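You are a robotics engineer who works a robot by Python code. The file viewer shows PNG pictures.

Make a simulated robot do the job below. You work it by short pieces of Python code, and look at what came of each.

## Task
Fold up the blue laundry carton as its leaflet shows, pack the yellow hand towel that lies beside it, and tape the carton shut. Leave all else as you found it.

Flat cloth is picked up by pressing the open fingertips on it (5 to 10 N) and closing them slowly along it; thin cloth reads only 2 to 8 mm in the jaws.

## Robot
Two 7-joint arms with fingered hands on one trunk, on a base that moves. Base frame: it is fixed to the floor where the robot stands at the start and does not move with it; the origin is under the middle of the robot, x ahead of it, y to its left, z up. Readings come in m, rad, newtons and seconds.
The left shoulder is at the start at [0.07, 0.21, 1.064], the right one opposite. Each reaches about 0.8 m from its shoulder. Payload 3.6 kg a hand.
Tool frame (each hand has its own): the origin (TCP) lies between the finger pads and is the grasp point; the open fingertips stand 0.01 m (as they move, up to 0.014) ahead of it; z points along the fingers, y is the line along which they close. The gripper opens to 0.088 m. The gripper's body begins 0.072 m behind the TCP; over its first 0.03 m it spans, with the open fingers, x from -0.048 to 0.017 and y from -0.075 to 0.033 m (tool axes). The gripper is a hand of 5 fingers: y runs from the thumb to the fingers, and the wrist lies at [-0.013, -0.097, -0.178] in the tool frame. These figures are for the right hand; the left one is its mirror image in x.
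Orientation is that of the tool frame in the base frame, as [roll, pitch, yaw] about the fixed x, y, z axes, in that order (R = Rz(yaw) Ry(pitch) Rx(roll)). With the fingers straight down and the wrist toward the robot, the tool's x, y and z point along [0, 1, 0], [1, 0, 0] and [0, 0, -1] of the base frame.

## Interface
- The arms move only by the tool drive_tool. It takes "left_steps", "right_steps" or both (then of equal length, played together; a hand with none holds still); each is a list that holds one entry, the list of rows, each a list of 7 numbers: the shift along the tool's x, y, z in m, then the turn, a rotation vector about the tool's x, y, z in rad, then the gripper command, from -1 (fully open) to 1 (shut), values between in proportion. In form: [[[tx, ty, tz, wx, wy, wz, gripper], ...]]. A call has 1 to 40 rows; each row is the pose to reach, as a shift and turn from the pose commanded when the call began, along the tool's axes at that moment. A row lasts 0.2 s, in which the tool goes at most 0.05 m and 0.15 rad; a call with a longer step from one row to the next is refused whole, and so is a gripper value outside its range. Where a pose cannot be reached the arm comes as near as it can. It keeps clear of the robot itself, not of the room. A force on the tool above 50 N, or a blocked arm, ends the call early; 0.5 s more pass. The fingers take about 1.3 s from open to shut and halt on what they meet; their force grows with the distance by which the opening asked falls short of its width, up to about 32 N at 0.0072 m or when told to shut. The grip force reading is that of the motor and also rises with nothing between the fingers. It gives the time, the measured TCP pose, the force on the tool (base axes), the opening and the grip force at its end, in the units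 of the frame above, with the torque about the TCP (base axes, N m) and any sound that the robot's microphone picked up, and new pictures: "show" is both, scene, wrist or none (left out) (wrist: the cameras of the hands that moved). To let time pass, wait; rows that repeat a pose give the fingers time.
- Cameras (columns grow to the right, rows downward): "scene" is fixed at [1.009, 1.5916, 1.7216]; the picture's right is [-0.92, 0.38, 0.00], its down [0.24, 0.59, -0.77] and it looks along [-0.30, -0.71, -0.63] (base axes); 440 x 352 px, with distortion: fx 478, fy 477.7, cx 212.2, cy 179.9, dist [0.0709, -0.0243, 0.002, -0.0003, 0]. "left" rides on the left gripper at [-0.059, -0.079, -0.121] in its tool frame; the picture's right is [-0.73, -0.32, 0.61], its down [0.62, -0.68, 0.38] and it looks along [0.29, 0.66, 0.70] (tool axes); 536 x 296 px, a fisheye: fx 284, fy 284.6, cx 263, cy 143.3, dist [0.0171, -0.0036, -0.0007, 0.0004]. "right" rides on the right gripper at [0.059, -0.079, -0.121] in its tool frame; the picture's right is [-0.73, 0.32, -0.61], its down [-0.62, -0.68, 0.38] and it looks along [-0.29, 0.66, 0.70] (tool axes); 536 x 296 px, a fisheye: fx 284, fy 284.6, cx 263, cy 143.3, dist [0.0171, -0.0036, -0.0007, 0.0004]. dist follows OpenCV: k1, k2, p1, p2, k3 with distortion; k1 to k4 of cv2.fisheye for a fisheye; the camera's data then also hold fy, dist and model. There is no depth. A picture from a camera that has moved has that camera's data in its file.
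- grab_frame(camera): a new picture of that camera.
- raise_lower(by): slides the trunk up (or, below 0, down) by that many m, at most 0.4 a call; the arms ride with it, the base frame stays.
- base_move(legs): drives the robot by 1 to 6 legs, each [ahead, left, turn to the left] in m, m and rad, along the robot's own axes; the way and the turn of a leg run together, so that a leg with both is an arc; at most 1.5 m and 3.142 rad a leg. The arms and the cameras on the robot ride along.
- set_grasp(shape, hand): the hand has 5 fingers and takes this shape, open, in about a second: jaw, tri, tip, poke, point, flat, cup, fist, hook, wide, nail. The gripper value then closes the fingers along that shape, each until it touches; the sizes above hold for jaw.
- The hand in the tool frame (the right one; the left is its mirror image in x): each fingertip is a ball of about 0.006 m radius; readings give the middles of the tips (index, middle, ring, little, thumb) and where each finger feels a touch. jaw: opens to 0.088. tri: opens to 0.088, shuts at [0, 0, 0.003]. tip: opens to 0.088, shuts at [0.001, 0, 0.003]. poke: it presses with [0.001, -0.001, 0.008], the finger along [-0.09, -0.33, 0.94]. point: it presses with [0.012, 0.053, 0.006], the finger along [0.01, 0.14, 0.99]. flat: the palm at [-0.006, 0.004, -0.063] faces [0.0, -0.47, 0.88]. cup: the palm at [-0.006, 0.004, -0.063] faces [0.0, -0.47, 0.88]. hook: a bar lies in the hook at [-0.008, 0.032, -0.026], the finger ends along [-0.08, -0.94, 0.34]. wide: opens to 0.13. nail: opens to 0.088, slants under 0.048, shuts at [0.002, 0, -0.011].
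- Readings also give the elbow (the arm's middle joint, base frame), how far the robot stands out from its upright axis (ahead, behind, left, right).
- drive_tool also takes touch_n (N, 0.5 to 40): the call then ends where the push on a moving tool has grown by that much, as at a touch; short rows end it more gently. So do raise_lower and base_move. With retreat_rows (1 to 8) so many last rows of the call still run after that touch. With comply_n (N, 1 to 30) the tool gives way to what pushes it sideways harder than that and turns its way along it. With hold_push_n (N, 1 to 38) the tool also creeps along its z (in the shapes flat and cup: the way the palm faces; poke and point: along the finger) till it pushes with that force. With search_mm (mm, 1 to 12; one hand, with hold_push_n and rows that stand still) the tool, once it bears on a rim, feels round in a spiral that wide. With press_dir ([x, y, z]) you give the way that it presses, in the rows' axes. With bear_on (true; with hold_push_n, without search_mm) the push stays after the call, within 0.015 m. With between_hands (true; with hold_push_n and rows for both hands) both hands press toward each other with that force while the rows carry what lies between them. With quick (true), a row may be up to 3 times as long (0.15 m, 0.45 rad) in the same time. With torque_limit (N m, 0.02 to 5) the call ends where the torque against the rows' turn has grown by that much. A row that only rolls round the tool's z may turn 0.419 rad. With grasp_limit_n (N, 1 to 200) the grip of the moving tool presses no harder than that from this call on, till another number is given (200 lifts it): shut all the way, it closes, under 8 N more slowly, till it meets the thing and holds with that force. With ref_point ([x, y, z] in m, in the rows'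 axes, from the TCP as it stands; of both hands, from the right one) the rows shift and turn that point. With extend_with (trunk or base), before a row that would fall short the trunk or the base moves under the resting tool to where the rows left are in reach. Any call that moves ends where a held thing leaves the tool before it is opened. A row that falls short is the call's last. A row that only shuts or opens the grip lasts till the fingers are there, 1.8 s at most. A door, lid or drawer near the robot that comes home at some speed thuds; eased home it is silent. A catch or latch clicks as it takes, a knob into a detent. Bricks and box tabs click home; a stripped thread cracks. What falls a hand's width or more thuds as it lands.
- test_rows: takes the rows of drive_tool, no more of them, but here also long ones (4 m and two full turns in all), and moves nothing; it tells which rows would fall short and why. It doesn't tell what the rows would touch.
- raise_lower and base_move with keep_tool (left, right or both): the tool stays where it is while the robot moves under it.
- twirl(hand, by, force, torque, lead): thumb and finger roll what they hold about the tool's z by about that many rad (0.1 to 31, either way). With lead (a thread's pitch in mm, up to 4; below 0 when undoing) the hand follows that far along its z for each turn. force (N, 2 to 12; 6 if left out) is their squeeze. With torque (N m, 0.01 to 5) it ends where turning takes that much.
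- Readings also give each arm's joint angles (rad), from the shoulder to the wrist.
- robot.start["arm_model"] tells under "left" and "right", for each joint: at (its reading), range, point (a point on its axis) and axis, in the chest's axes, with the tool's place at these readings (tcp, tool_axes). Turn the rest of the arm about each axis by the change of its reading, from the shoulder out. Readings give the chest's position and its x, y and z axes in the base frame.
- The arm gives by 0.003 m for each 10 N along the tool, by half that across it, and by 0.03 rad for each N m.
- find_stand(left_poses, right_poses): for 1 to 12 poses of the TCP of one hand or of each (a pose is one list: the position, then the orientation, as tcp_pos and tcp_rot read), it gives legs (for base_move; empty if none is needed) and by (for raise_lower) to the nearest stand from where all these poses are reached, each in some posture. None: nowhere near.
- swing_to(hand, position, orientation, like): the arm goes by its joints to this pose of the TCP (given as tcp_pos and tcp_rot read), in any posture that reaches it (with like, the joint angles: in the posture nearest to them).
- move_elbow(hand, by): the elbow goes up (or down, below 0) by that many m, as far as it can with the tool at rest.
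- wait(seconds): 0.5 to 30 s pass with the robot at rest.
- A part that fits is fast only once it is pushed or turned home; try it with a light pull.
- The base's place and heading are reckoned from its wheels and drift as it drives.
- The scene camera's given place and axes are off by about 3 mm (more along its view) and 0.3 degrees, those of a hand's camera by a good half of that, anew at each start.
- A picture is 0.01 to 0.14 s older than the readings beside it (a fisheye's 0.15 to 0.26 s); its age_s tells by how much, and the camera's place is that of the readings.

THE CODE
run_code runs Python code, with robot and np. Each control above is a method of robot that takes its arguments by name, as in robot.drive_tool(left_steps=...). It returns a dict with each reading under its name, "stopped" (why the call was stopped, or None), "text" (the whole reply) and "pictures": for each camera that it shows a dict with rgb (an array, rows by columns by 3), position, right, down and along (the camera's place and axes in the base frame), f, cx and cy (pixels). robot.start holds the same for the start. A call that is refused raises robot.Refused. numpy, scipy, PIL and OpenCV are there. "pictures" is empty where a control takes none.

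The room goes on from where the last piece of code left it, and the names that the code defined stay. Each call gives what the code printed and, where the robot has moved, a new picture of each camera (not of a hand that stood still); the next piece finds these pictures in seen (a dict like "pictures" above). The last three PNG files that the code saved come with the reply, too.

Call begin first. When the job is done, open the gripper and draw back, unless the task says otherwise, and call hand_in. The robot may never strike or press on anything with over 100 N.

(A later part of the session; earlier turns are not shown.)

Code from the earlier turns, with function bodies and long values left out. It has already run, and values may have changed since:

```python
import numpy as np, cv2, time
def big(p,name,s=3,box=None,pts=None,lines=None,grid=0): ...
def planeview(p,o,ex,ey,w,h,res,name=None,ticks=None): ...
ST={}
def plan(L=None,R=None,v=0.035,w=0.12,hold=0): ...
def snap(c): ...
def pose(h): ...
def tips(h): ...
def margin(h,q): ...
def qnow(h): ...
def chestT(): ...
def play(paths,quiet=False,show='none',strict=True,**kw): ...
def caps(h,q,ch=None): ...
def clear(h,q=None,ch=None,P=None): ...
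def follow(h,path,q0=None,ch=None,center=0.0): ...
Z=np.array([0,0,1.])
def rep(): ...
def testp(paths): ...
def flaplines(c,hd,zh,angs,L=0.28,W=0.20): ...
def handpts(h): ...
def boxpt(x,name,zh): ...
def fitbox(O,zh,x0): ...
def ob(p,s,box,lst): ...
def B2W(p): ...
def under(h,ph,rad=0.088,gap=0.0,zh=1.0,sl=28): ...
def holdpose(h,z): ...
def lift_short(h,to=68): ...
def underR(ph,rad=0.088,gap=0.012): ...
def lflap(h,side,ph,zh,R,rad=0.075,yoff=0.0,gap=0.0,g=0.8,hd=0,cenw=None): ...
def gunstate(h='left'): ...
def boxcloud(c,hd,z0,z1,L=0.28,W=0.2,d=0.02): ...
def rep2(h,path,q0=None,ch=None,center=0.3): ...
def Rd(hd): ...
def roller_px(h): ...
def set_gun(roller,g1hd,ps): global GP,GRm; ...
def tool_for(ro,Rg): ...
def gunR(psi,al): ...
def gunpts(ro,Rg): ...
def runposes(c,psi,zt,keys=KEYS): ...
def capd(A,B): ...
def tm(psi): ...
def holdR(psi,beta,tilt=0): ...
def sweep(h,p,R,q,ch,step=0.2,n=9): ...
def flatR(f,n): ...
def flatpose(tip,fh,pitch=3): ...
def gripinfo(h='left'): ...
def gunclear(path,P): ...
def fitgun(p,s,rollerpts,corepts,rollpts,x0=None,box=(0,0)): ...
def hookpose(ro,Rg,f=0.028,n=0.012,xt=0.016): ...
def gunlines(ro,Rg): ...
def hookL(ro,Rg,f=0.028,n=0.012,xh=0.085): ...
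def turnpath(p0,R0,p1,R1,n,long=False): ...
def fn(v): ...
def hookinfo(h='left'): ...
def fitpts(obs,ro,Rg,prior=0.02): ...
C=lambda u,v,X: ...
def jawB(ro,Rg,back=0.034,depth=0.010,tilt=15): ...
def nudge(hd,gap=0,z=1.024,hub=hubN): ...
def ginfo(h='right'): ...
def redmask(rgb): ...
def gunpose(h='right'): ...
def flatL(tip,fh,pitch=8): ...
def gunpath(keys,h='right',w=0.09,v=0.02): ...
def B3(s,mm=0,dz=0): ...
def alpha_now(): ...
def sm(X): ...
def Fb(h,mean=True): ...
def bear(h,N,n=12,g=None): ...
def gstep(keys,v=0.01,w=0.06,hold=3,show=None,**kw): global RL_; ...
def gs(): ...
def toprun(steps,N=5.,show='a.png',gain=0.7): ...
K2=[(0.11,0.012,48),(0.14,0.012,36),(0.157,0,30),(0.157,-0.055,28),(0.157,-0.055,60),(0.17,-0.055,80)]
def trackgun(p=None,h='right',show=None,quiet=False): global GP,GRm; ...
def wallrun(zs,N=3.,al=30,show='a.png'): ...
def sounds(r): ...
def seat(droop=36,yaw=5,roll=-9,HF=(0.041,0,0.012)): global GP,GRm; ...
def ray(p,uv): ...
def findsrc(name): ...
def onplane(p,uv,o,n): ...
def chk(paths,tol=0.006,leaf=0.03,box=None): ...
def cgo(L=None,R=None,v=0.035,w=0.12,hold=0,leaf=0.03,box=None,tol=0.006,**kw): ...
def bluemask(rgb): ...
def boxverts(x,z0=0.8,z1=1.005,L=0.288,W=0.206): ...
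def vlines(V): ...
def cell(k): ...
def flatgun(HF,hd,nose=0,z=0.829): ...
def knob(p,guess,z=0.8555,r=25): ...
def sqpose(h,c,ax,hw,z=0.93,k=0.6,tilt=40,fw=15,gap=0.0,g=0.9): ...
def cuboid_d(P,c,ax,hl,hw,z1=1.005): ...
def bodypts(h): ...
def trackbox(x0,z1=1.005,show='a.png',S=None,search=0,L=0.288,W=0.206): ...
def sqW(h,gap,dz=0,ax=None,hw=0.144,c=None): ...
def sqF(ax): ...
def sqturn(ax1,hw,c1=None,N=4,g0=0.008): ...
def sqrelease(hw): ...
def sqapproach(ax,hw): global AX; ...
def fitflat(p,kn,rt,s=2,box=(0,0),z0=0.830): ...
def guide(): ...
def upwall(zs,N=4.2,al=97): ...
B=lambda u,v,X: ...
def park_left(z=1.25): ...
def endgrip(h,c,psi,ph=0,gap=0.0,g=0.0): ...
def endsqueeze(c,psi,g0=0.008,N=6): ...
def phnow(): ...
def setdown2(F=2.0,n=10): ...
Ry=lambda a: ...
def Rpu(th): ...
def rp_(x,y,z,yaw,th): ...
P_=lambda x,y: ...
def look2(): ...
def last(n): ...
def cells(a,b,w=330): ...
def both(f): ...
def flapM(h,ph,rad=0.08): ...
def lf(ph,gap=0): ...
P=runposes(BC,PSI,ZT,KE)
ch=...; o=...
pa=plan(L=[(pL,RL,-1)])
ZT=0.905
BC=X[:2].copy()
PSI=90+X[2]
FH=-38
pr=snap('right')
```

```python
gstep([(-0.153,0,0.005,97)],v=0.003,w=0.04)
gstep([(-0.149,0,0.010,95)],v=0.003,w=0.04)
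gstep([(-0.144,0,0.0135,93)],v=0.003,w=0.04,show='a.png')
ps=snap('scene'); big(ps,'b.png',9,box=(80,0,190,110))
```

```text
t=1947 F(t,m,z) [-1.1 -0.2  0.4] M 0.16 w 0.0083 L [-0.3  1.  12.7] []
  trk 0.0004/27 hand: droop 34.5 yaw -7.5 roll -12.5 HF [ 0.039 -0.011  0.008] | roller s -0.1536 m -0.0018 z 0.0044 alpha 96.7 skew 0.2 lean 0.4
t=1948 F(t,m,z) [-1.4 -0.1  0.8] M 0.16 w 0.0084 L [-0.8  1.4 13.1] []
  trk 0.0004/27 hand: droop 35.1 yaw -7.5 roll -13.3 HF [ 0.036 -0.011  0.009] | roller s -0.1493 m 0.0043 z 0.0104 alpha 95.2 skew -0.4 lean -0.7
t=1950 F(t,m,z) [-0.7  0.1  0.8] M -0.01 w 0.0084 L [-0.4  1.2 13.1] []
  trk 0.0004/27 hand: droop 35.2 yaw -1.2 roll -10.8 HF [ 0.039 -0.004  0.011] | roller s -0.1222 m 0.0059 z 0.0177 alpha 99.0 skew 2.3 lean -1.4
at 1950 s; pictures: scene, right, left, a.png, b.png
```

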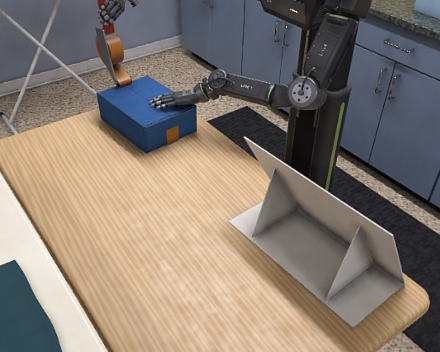

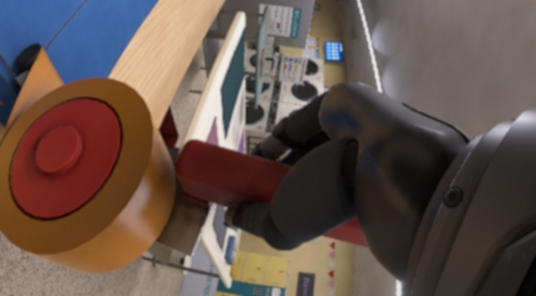

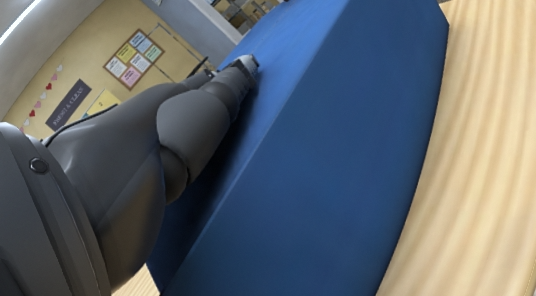

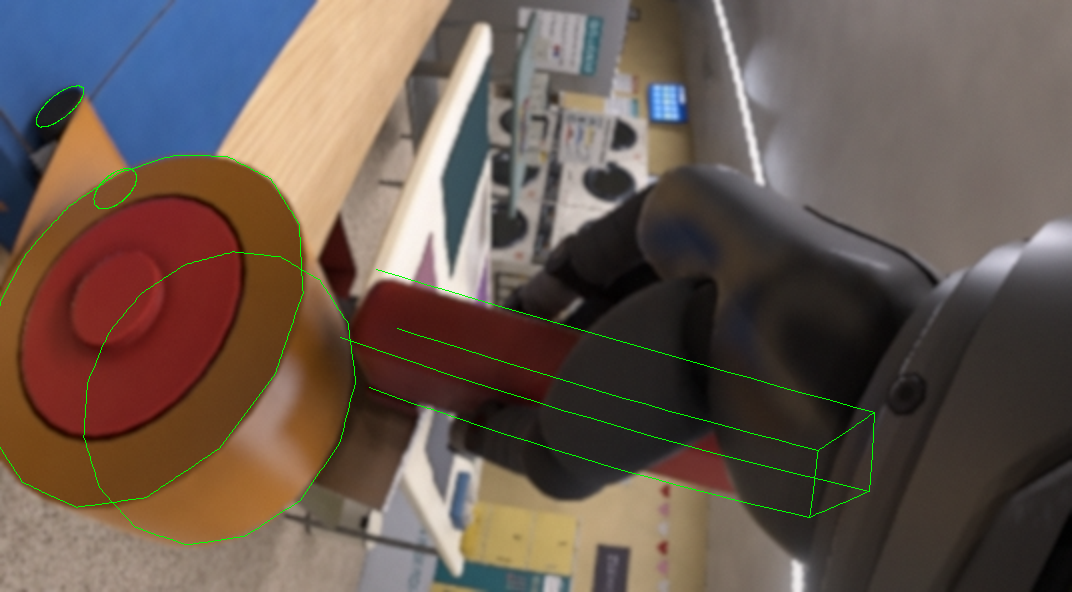

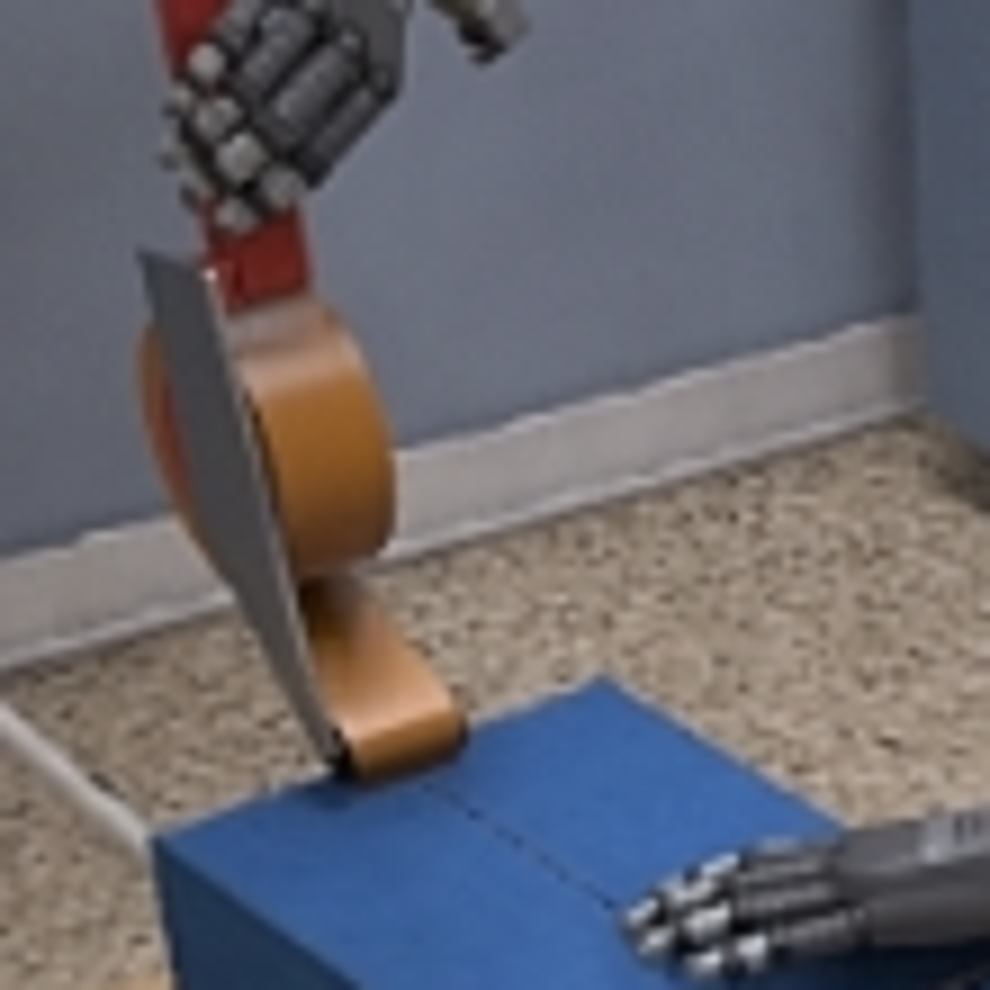

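```python
toprun([(-0.127,95),(-0.128,92),(-0.126,90)],N=5)
ps=snap('scene'); big(ps,'b.png',9,box=(80,0,190,110))
```

```text
t=1952 F(t,m,z) [-0.1  0.1  0.3] M -0.01 w 0.0085 L [-0.5  0.9 13.1] []
  trk 0.0004/27 hand: droop 36.6 yaw 0.0 roll -11.6 HF [ 0.037 -0.005  0.008] | roller s -0.1242 m 0.0029 z 0.0168 alpha 96.1 skew -0.6 lean -1.3
t=1954 F(t,m,z) [-0.5  0.1  6.4] M -0.33 w 0.0095 L [-0.9  0.9 12. ] ['heard: snap, rip']
  trk 0.0005/22 hand: droop 37.2 yaw 1.9 roll -12.2 HF [ 0.036 -0.003  0.008] | roller s -0.1203 m 0.0037 z 0.0162 alpha 93.7 skew -0.6 lean -1.1
t=1955 F(t,m,z) [-0.1  0.1  6.2] M -0.30 w 0.0088 L [-0.9  1.3 11.9] []
  trk 0.0004/19 hand: droop 37.2 yaw 3.9 roll -11.8 HF [ 0.036 -0.002  0.009] | roller s -0.1184 m 0.0007 z 0.0164 alpha 92.1 skew 0.2 lean -0.5
at 1955 s; pictures: scene, right, a.png, b.png
```

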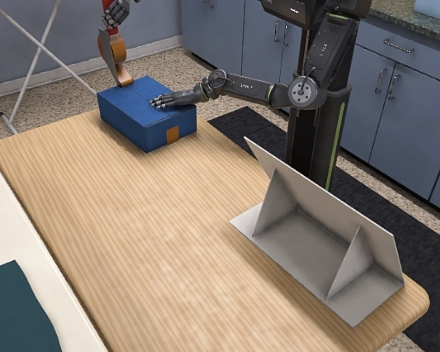

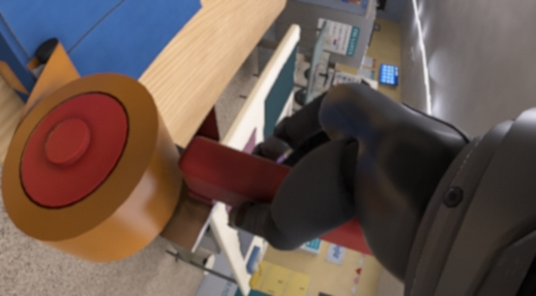

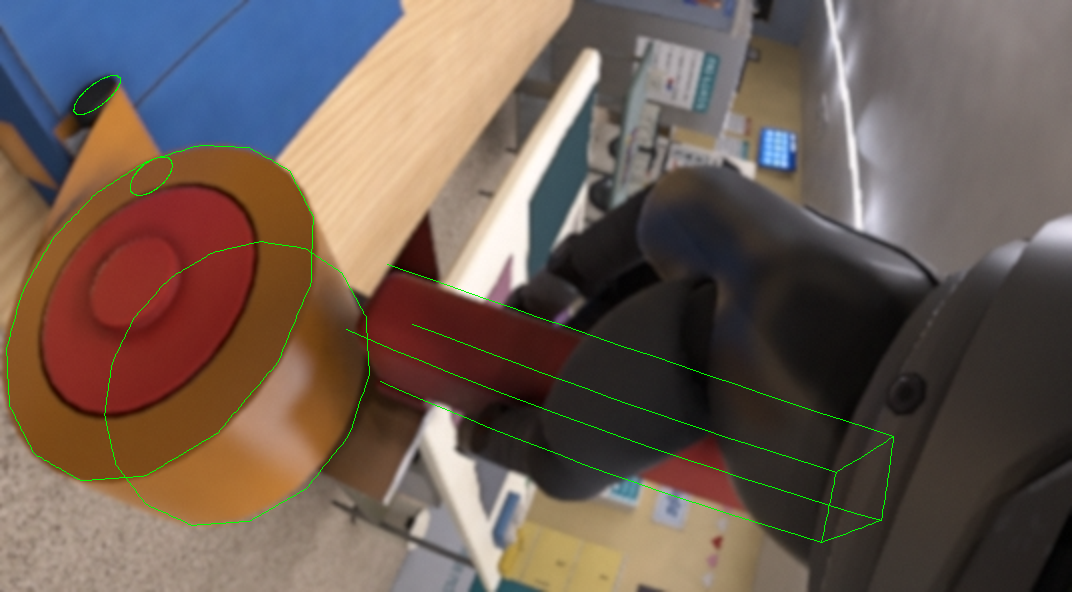

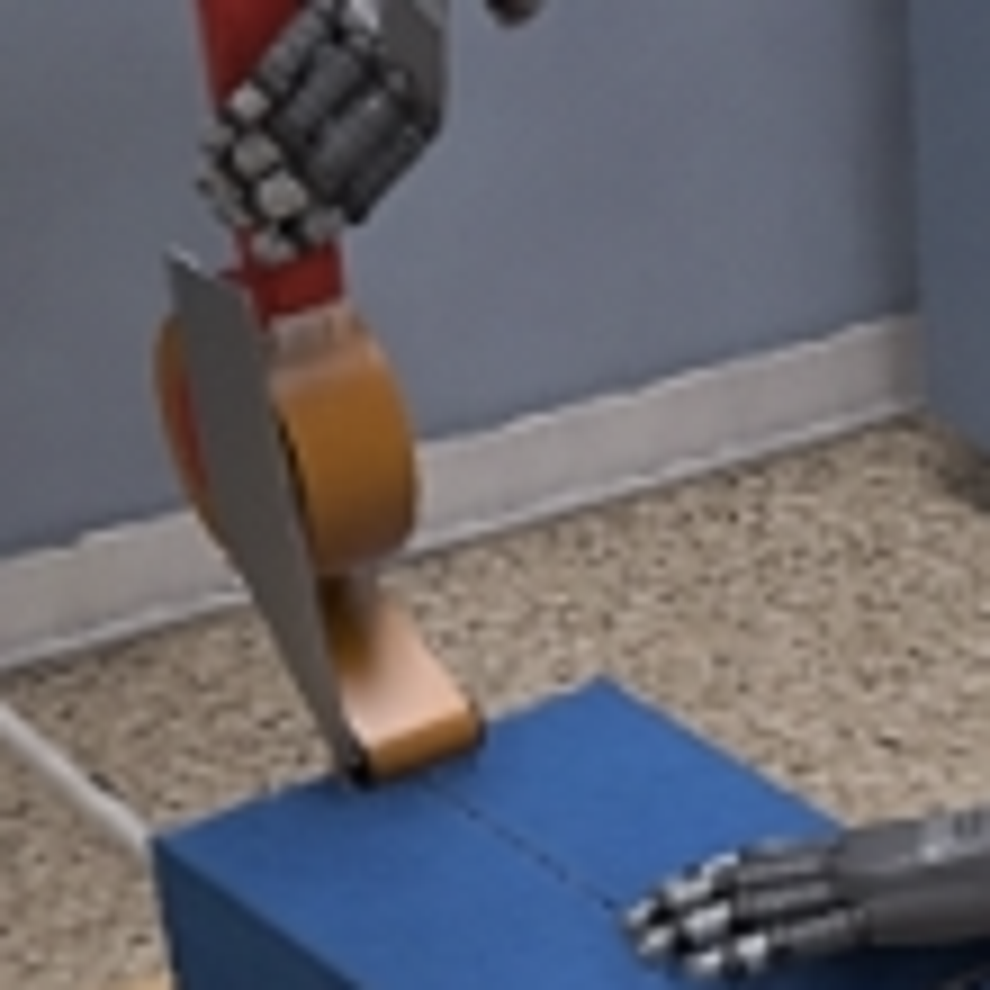

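```python
pr=snap('right'); big(pr,'a.png',9,box=(0,10,100,120),lines=guide()+[(B3(-0.1425,-0.1,dz),B3(-0.1425,0.03,dz)) for dz in(-0.003,-0.025,-0.05)])
t,m=tm(PSI); planeview(pr,B3(-0.1425,-0.08,0.01),m,-Z,0.14,0.13,0.0002,'b.png');
```

```text
at 1955 s; pictures: a.png, b.png
```

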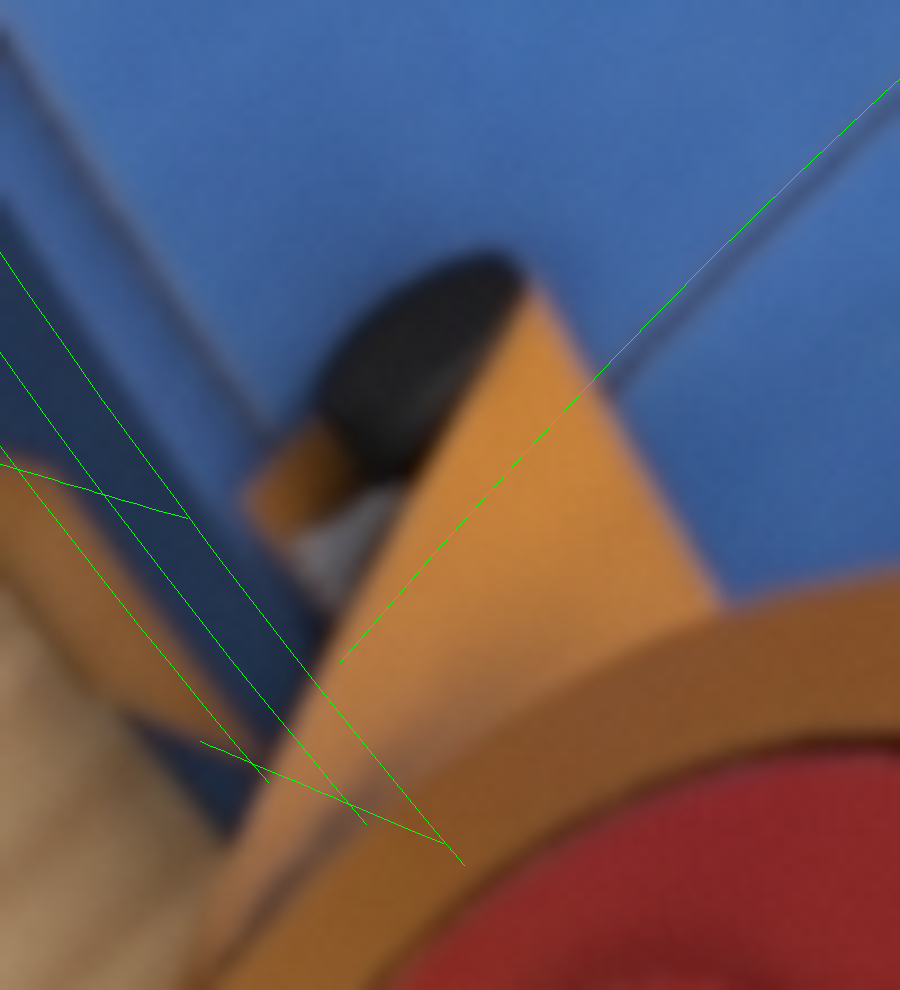

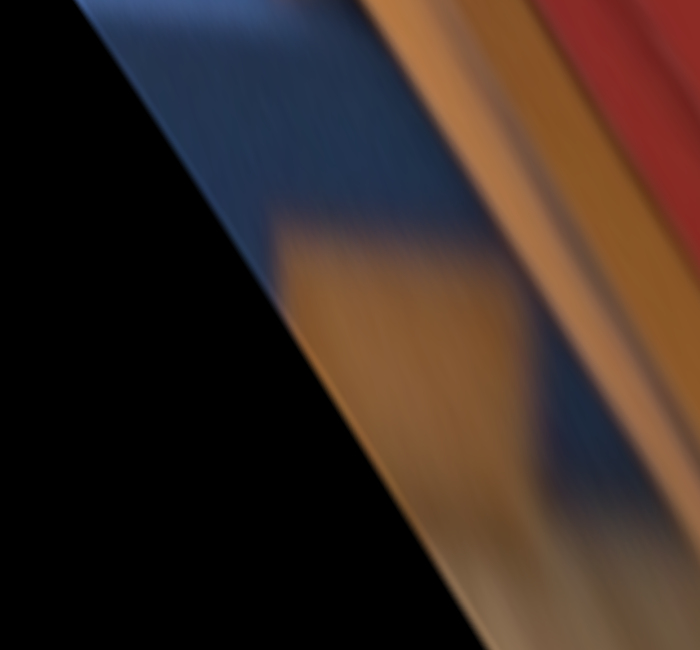

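```python
def toprun(steps,N=5.5,show='a.png',gain=0.6,mm=0.0):
    for s_,al in steps:
        ro,Rg=gunpose(); z_=sm(ro)[2]; Fz=Fb('right')[2]+4.0; a=np.radians(al)
        c=0.0004+0.2*(0.2*np.cos(a)-0.032*np.sin(a))**2
        dz=float(np.clip((Fz-N)*c*gain,-0.004,0.004))
        gstep([(s_,mm,z_+dz,al)],v=0.006,w=0.04,show=show)
        ro,Rg=gunpose()
        if abs(sm(ro)[1])>0.012 or Fb('right')[2]+4>13: print('CHECK'); break
toprun([(-0.112,86),(-0.102,82),(-0.090,79),(-0.078,77)],N=6)
ps=snap('scene'); big(ps,'b.png',9,box=(80,0,190,110))
```

```text
t=1957 F(t,m,z) [-0.3 -0.4  6.9] M -0.19 w 0.0088 L [-0.7  0.5 13. ] []
  trk 0.0005/13 hand: droop 37.6 yaw 3.0 roll -12.0 HF [ 0.036 -0.002  0.008] | roller s -0.1169 m -0.0003 z 0.0157 alpha 85.0 skew -0.1 lean 0.2
t=1959 F(t,m,z) [-0.4  0.5  4.8] M -0.00 w 0.0087 L [ 0.3  0.1 12.4] ['heard: rip']
  trk 0.0005/10 hand: droop 37.3 yaw 1.4 roll -13.8 HF [ 0.037 -0.004  0.009] | roller s -0.1087 m -0.0007 z 0.0148 alpha 80.2 skew -1.7 lean 0.5
t=1961 F(t,m,z) [-0.7 -0.1  5.4] M 0.04 w 0.0098 L [-0.3  0.5 12.4] []
  trk 0.0006/9 hand: droop 36.6 yaw -0.4 roll -15.0 HF [ 0.036 -0.004  0.008] | roller s -0.0950 m -0.0046 z 0.0159 alpha 77.6 skew -0.6 lean 1.3
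t=1963 F(t,m,z) [-0.1 -0.2  6. ] M 0.02 w 0.0092 L [-0.2  0.4 12.2] ['heard: rip']
  trk 0.0005/9 hand: droop 35.7 yaw -0.7 roll -14.9 HF [ 0.036 -0.005  0.011] | roller s -0.0794 m -0.0019 z 0.0143 alpha 76.7 skew 0.3 lean 1.0
at 1963 s; pictures: scene, right, left, a.png, b.png
```

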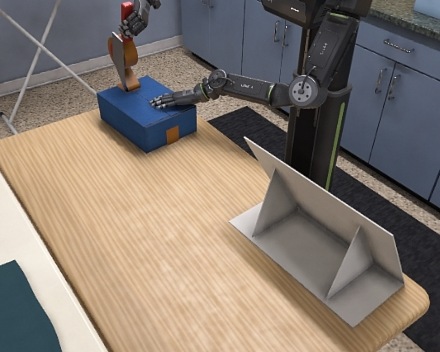

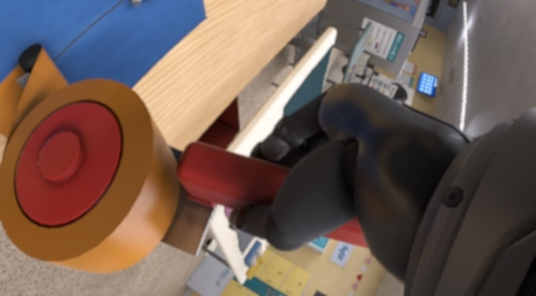

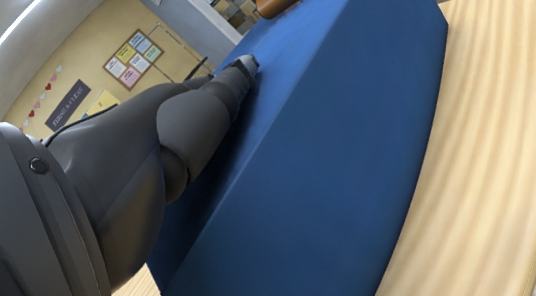

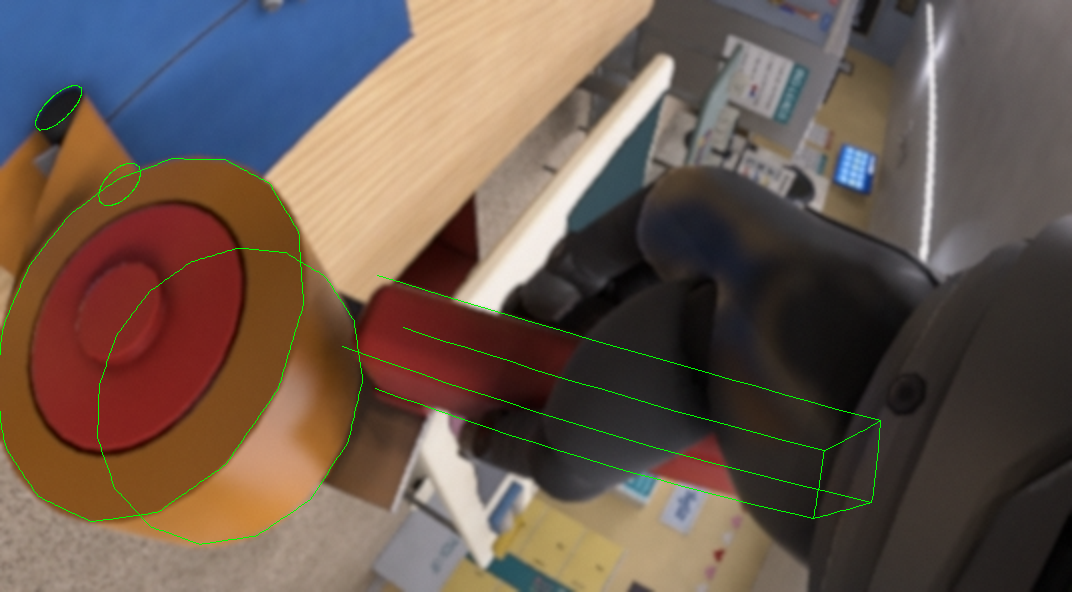

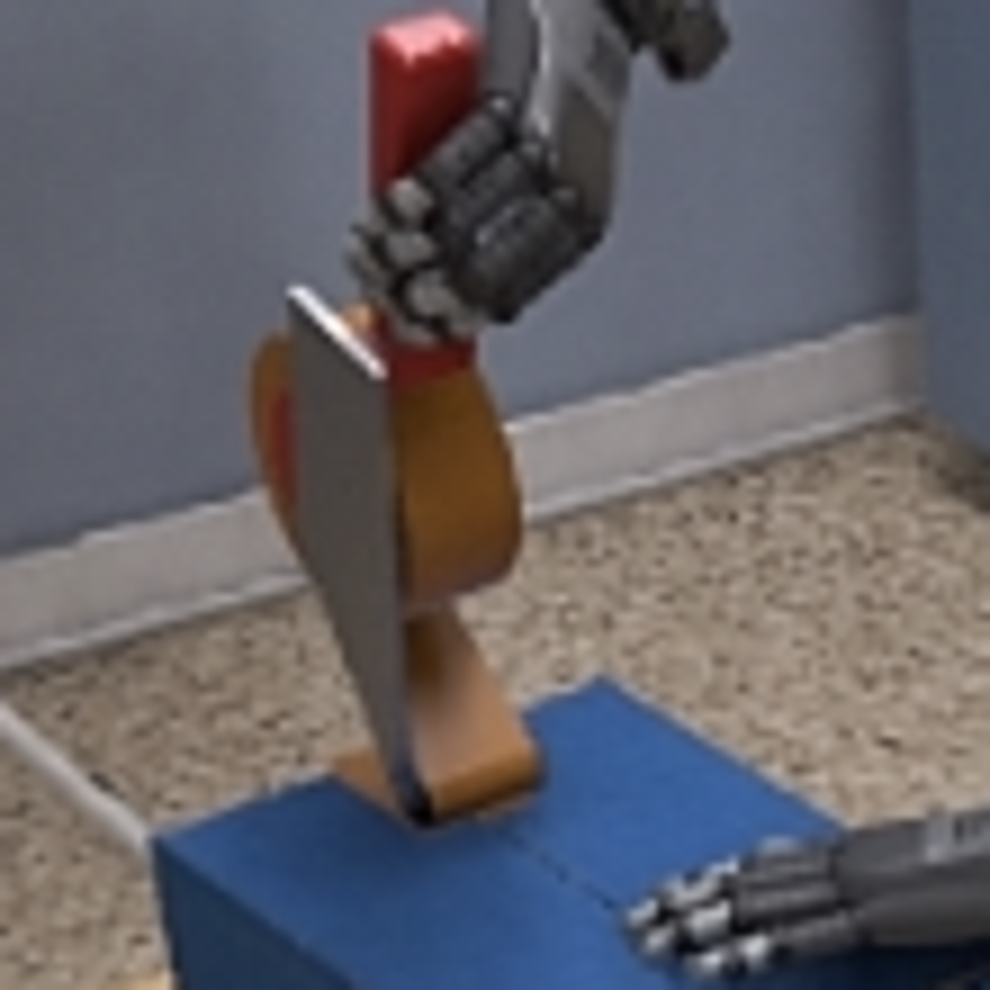

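```python
toprun([(-0.064,77),(-0.050,77),(-0.036,77),(-0.022,77)],N=6.5)
ps=snap('scene'); big(ps,'b.png',9,box=(85,5,195,115))
```

```text
t=1964 F(t,m,z) [-0.9 -0.1  7.4] M 0.17 w 0.0091 L [-0.7  0.6 12.2] []
  trk 0.0007/9 hand: droop 35.3 yaw -1.4 roll -15.1 HF [ 0.036 -0.003  0.01 ] | roller s -0.0656 m -0.0013 z 0.0139 alpha 76.1 skew -0.1 lean 0.7
t=1966 F(t,m,z) [-0.8  0.   7.4] M 0.14 w 0.0092 L [ 0.   0.5 12.1] ['heard: rip']
  trk 0.0004/11 hand: droop 35.1 yaw -1.6 roll -14.0 HF [ 0.039 -0.005  0.009] | roller s -0.0502 m -0.0016 z 0.0132 alpha 77.0 skew 1.1 lean 0.1
t=1968 F(t,m,z) [-0.7 -0.3  7.3] M 0.14 w 0.0092 L [-0.4  0.5 12.3] ['heard: rip']
  trk 0.0005/13 hand: droop 35.0 yaw -1.5 roll -14.0 HF [ 0.037 -0.004  0.009] | roller s -0.0350 m -0.0008 z 0.0144 alpha 77.1 skew 0.4 lean -0.0
t=1969 F(t,m,z) [-0.8  0.2  6.7] M 0.11 w 0.0091 L [-0.5  0.8 12.1] []
  trk 0.0004/14 hand: droop 34.9 yaw -1.0 roll -13.1 HF [ 0.037 -0.004  0.011] | roller s -0.0208 m 0.0013 z 0.0132 alpha 77.6 skew 0.6 lean -0.1
at 1969 s; pictures: scene, right, left, a.png, b.png
```

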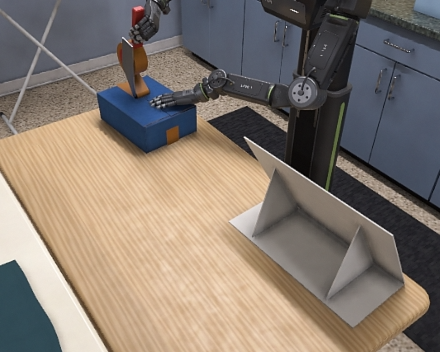

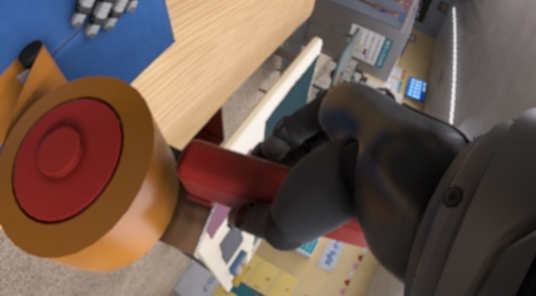

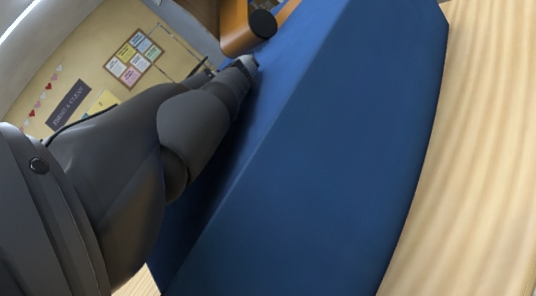

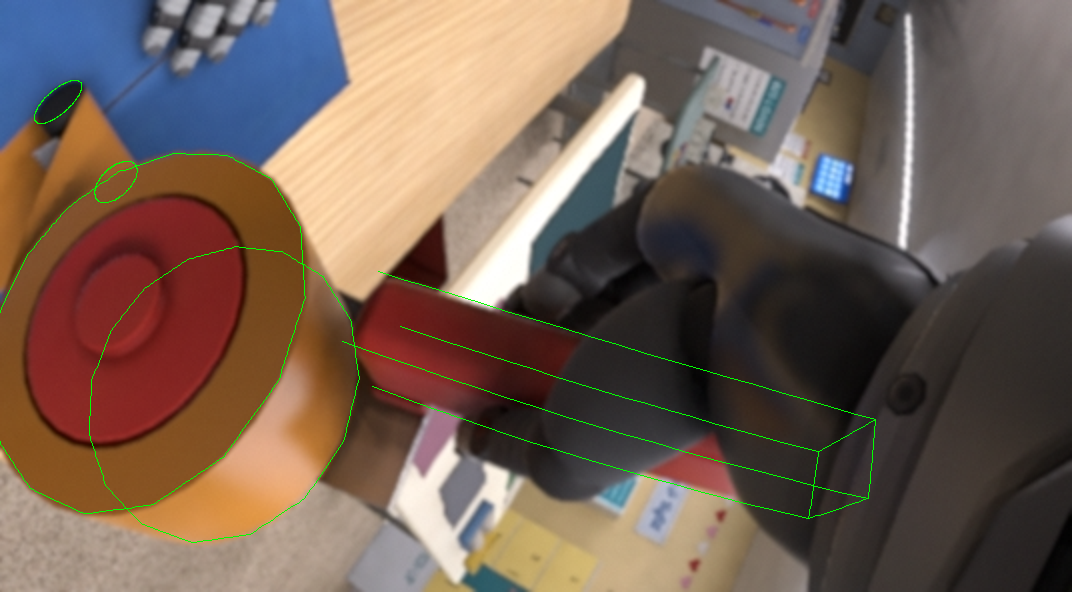

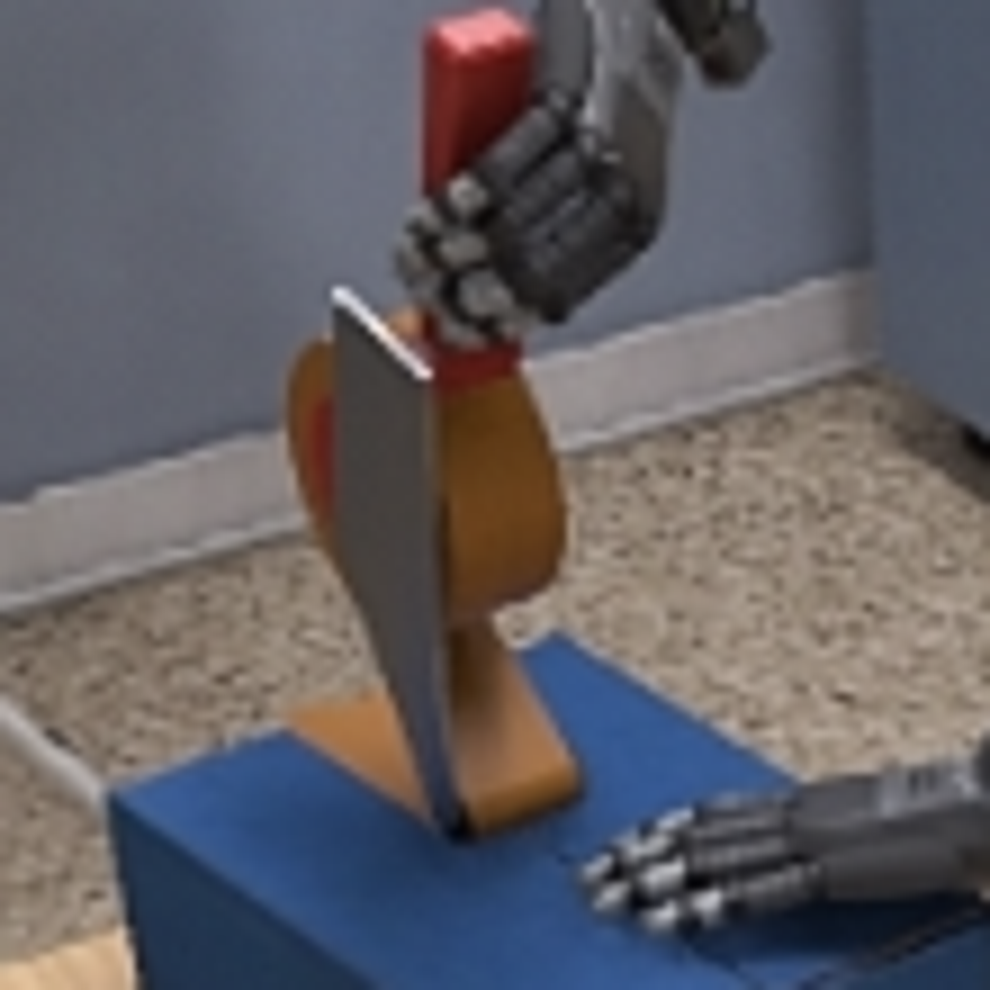

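```python
pL,RL=flatL(B3(0.03,-0.060,0.03),FH); p,R=pose('left')
pa=plan(L=[(p+[0,0,0.028],R,-1),(pL,RL,-1),(pL-[0,0,0.024],RL,-1)],v=0.010,hold=2); chk(pa); play(pa,quiet=True); print(Fb('left'),Fb('right')+[0,0,4],sounds(ST))
bear('left',10,14); trackgun(); print([sm(x) for x in tips('left')])
K2=[(0.0,0.012,77),(0.05,0.012,75),(0.09,0.012,72),(0.13,0.012,70)]
P=runposes(BC,PSI,ZT,K2); ch=chestT(); o=follow('right',P,None,ch,0.5)
for k,x in zip(K2,o): print(k,round(x[1],3),round(margin('right',x[0]),2),'arm',round(capd(caps('left',qnow('left'),ch),caps('right',x[0],ch)),3),'leaf',clear('right',x[0],ch),x[0].round(2))
testp({'right':[(p,R,1) for p,R in P]})
ps=snap('scene'); big(ps,'b.png',9,box=(85,5,195,115))
```

```text
left err 0.000 0.000 marg 0.48 leaf 0.221 box -0.024 qend [ 0.22  0.08 -1.2   1.64 -0.43 -0.82  0.8 ]
Traceback (most recent call last):
  File "code351", line 2, in <module>
    pa=plan(L=[(p+[0,0,0.028],R,-1),(pL,RL,-1),(pL-[0,0,0.024],RL,-1)],v=0.010,hold=2); chk(pa); play(pa,quiet=True); print(Fb('left'),Fb('right')+[0,0,4],sounds(ST))
                                                                                                                                                           ~~~~~~^^^^
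  File "code191", line 1, in sounds
    def sounds(r): return [l for l in r['text'].split('\n') if 'heard' in l]
                                      ~^^^^^^^^
KeyError: 'text'
at 1972 s; pictures: scene, left
```

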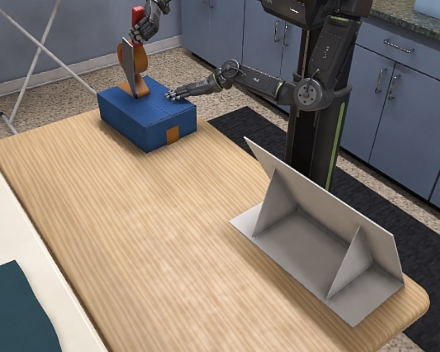

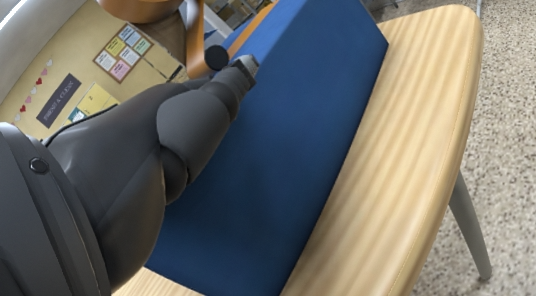

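```python
print(Fb('left'),Fb('right')+[0,0,4])
bear('left',10,14); trackgun(); print([sm(x) for x in tips('left')])
K2=[(0.0,0.012,77),(0.05,0.012,75),(0.09,0.012,72),(0.13,0.012,70)]
P=runposes(BC,PSI,ZT,K2); ch=chestT(); o=follow('right',P,None,ch,0.5)
for k,x in zip(K2,o): print(k,round(x[1],3),round(margin('right',x[0]),2),'arm',round(capd(caps('left',qnow('left'),ch),caps('right',x[0],ch)),3),'leaf',clear('right',x[0],ch),x[0].round(2))
testp({'right':[(p,R,1) for p,R in P]})
ps=snap('scene'); big(ps,'b.png',9,box=(85,5,195,115))
```

```text
[ 1.4 -0.5  5.6] [-0.4  0.   7. ]
None [ 1.2 -0.8  8.9] [ 0.1 -0.2  8.7] [0.075, -0.1226, -0.0437] [[0.0209, -0.0783, 0.0], [0.0306, -0.0596, 0.001], [0.0472, -0.0534, 0.0], None, None]
  trk 0.0005/14 hand: droop 34.4 yaw -1.2 roll -12.6 HF [ 0.037 -0.004  0.012] | roller s -0.0200 m 0.0012 z 0.0133 alpha 77.6 skew 1.2 lean 0.3
[[0.0213, -0.0782, 0.0037], [0.0294, -0.0589, 0.0053], [0.0478, -0.0526, 0.0033], [0.0766, -0.0535, 0.0084], [0.0297, -0.1223, 0.0091]]
(0.0, 0.012, 77) 0.0 0.2 arm 0.191 leaf 0.478 [ 0.32  0.98 -0.37  2.31 -2.38  0.98  2.16]
(0.05, 0.012, 75) 0.0 0.16 arm 0.166 leaf 0.421 [ 0.46  0.81 -0.56  2.35 -2.58  1.17  2.25]
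(0.09, 0.012, 72) 0.0 0.13 arm 0.137 leaf 0.371 [ 0.68  0.73 -0.85  2.34 -2.73  1.28  2.41]
(0.13, 0.012, 70) 0.0 0.05 arm 0.116 leaf 0.324 [ 0.88  0.63 -1.11  2.3  -2.81  1.37  2.58]
4 rows: every row is in reach
at 1976 s; pictures: scene, left, b.png
```

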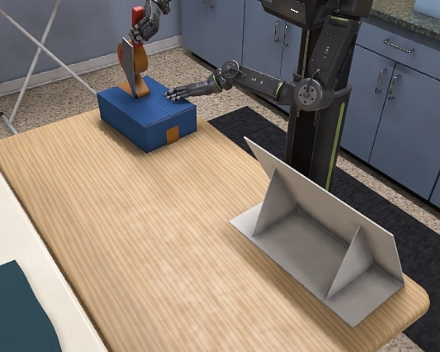

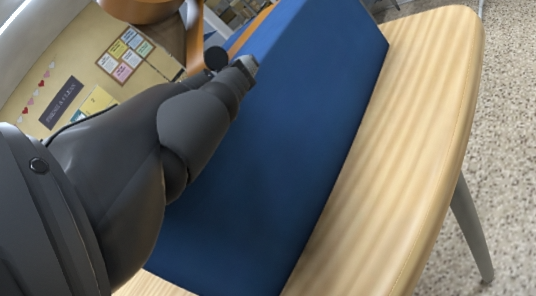

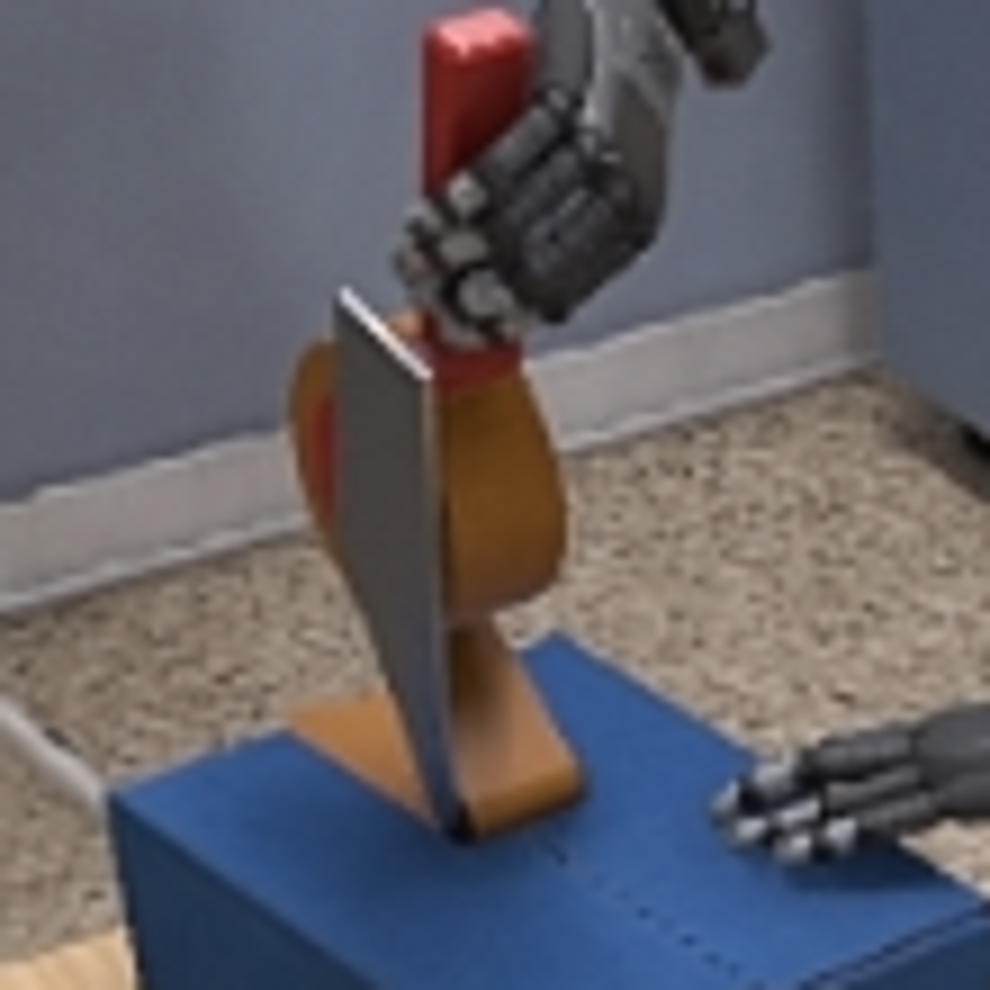

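```python
toprun([(-0.006,77),(0.010,77),(0.026,76),(0.042,76),(0.058,75),(0.074,74)],N=6.5)
ps=snap('scene'); big(ps,'b.png',9,box=(95,15,205,125))
```

```text
t=1979 F(t,m,z) [-0.4  0.1  5.1] M 0.01 w 0.0088 L [ 1.1 -0.7 10.4] ['heard: rip']
  trk 0.0004/16 hand: droop 34.1 yaw -0.6 roll -11.9 HF [ 0.039 -0.004  0.01 ] | roller s -0.0033 m -0.0015 z 0.0133 alpha 77.9 skew 0.8 lean -0.1
t=1980 F(t,m,z) [-0.5 -0.1  7.3] M 0.12 w 0.0090 L [-0.2  0.7 11. ] []
  trk 0.0004/18 hand: droop 34.6 yaw -1.9 roll -12.8 HF [ 0.037 -0.005  0.009] | roller s 0.0039 m 0.0002 z 0.0140 alpha 75.2 skew -1.0 lean -0.1
t=1982 F(t,m,z) [-0.8  0.1  6.3] M 0.08 w 0.0093 L [ 0.7 -0.9  9.1] ['heard: rip']
  trk 0.0004/17 hand: droop 34.3 yaw -2.3 roll -12.5 HF [ 0.04  -0.006  0.01 ] | roller s 0.0239 m -0.0005 z 0.0126 alpha 75.7 skew 0.1 lean 0.1
t=1984 F(t,m,z) [-0.7  0.   7.1] M 0.12 w 0.0092 L [ 0.3 -0.4  9.8] ['heard: rip']
  trk 0.0005/18 hand: droop 34.7 yaw -2.5 roll -12.3 HF [ 0.036 -0.004  0.009] | roller s 0.0404 m 0.0006 z 0.0132 alpha 75.7 skew 0.3 lean 0.2
t=1985 F(t,m,z) [-0.3  0.1  5.2] M 0.02 w 0.0092 L [ 0.7 -0.5 10.5] ['heard: rip']
  trk 0.0003/20 hand: droop 34.4 yaw -1.9 roll -11.6 HF [ 0.037 -0.005  0.009] | roller s 0.0625 m -0.0005 z 0.0134 alpha 76.0 skew 0.5 lean -0.1
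t=1987 F(t,m,z) [-0.5  0.   6.6] M 0.12 w 0.0086 L [-0.  -0.1 10.6] []
  trk 0.0004/21 hand: droop 34.6 yaw -2.1 roll -11.9 HF [ 0.038 -0.005  0.009] | roller s 0.0737 m 0.0014 z 0.0131 alpha 73.5 skew -0.3 lean -0.1
at 1987 s; pictures: scene, right, a.png, b.png
```

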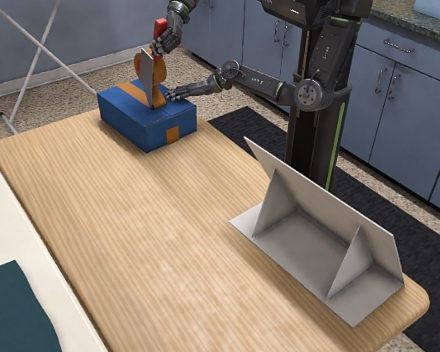

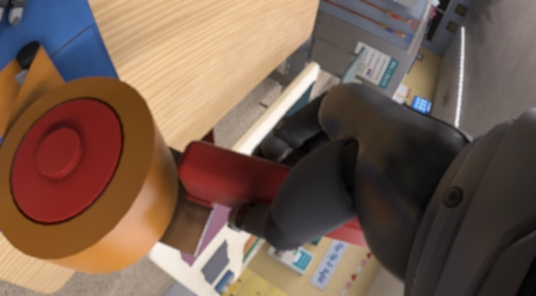

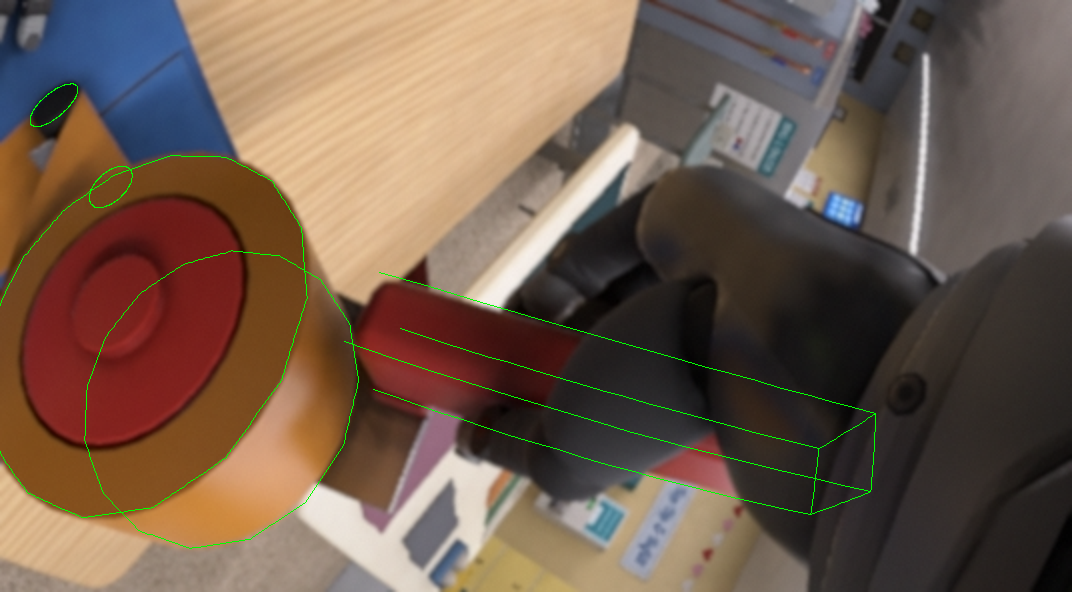

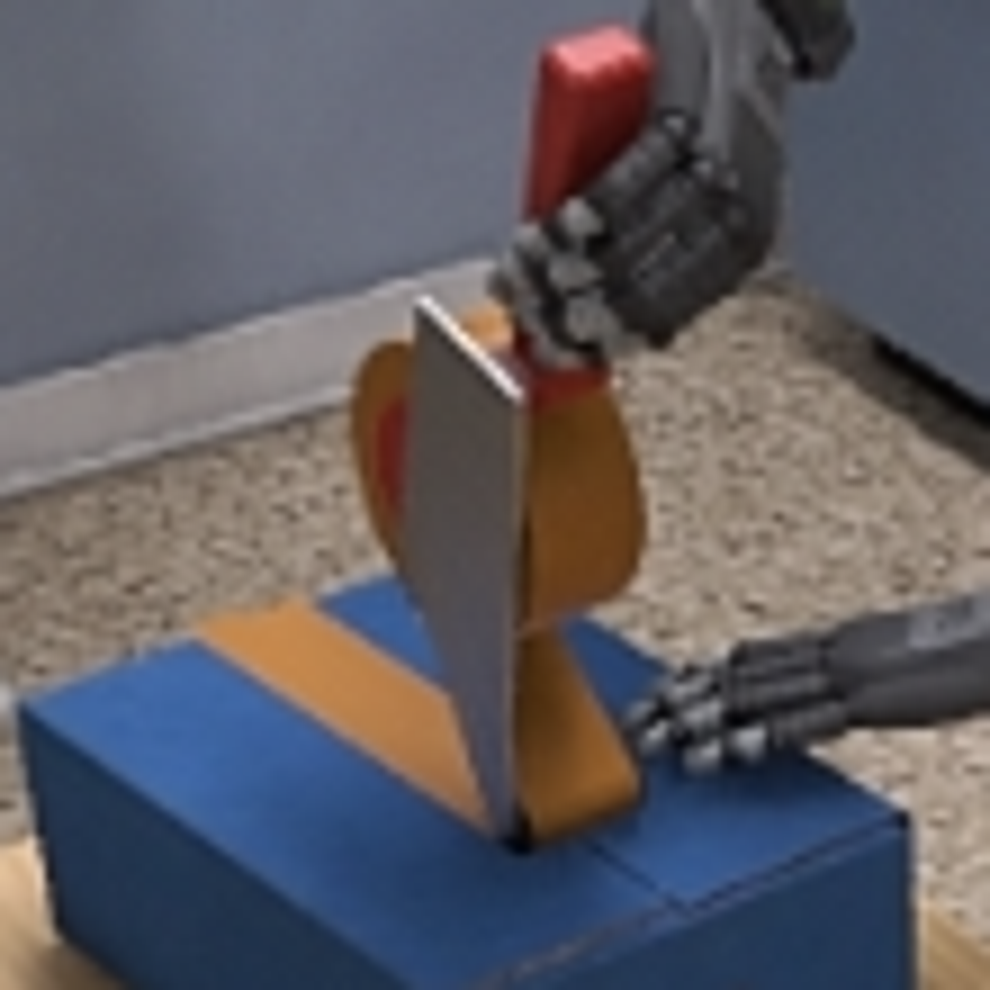

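```python
toprun([(0.088,74),(0.102,73),(0.114,73),(0.123,72),(0.129,72)],N=6.3)
ps=snap('scene'); big(ps,'b.png',9,box=(100,25,210,135))
```

```text
t=1989 F(t,m,z) [-1.1 -0.2  7.3] M 0.22 w 0.0086 L [ 0.2 -0.3 10.2] ['heard: rip']
  trk 0.0004/22 hand: droop 35.1 yaw -1.9 roll -12.5 HF [ 0.037 -0.005  0.009] | roller s 0.0852 m -0.0002 z 0.0137 alpha 73.8 skew -0.4 lean -0.3
t=1991 F(t,m,z) [-0.8 -0.1  6.9] M 0.15 w 0.0086 L [ 0.6 -0.7 10.1] ['heard: rip']
  trk 0.0004/22 hand: droop 34.9 yaw -1.7 roll -12.1 HF [ 0.038 -0.006  0.007] | roller s 0.1034 m -0.0010 z 0.0144 alpha 73.5 skew 0.1 lean -0.1
t=1992 F(t,m,z) [-0.9  0.3  6.8] M 0.20 w 0.0087 L [-0.4 -0.5  9.3] []
  trk 0.0005/23 hand: droop 34.9 yaw -2.0 roll -12.2 HF [ 0.038 -0.005  0.008] | roller s 0.1136 m -0.0009 z 0.0134 alpha 72.8 skew -0.1 lean 0.1
t=1994 F(t,m,z) [-0.6 -0.3  5.7] M 0.15 w 0.0087 L [-0.1 -0.5 10. ] ['heard: rip']
  trk 0.0005/24 hand: droop 34.6 yaw -1.7 roll -12.1 HF [ 0.037 -0.004  0.009] | roller s 0.1238 m 0.0011 z 0.0143 alpha 72.1 skew 0.2 lean 0.1
t=1996 F(t,m,z) [-0.4  0.   6.6] M 0.14 w 0.0087 L [-0.1 -0.5  9.9] []
  trk 0.0005/22 hand: droop 34.7 yaw -1.9 roll -12.2 HF [ 0.038 -0.004  0.009] | roller s 0.1291 m 0.0005 z 0.0136 alpha 71.9 skew 0.0 lean 0.1
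at 1996 s; pictures: scene, right, a.png, b.png
```

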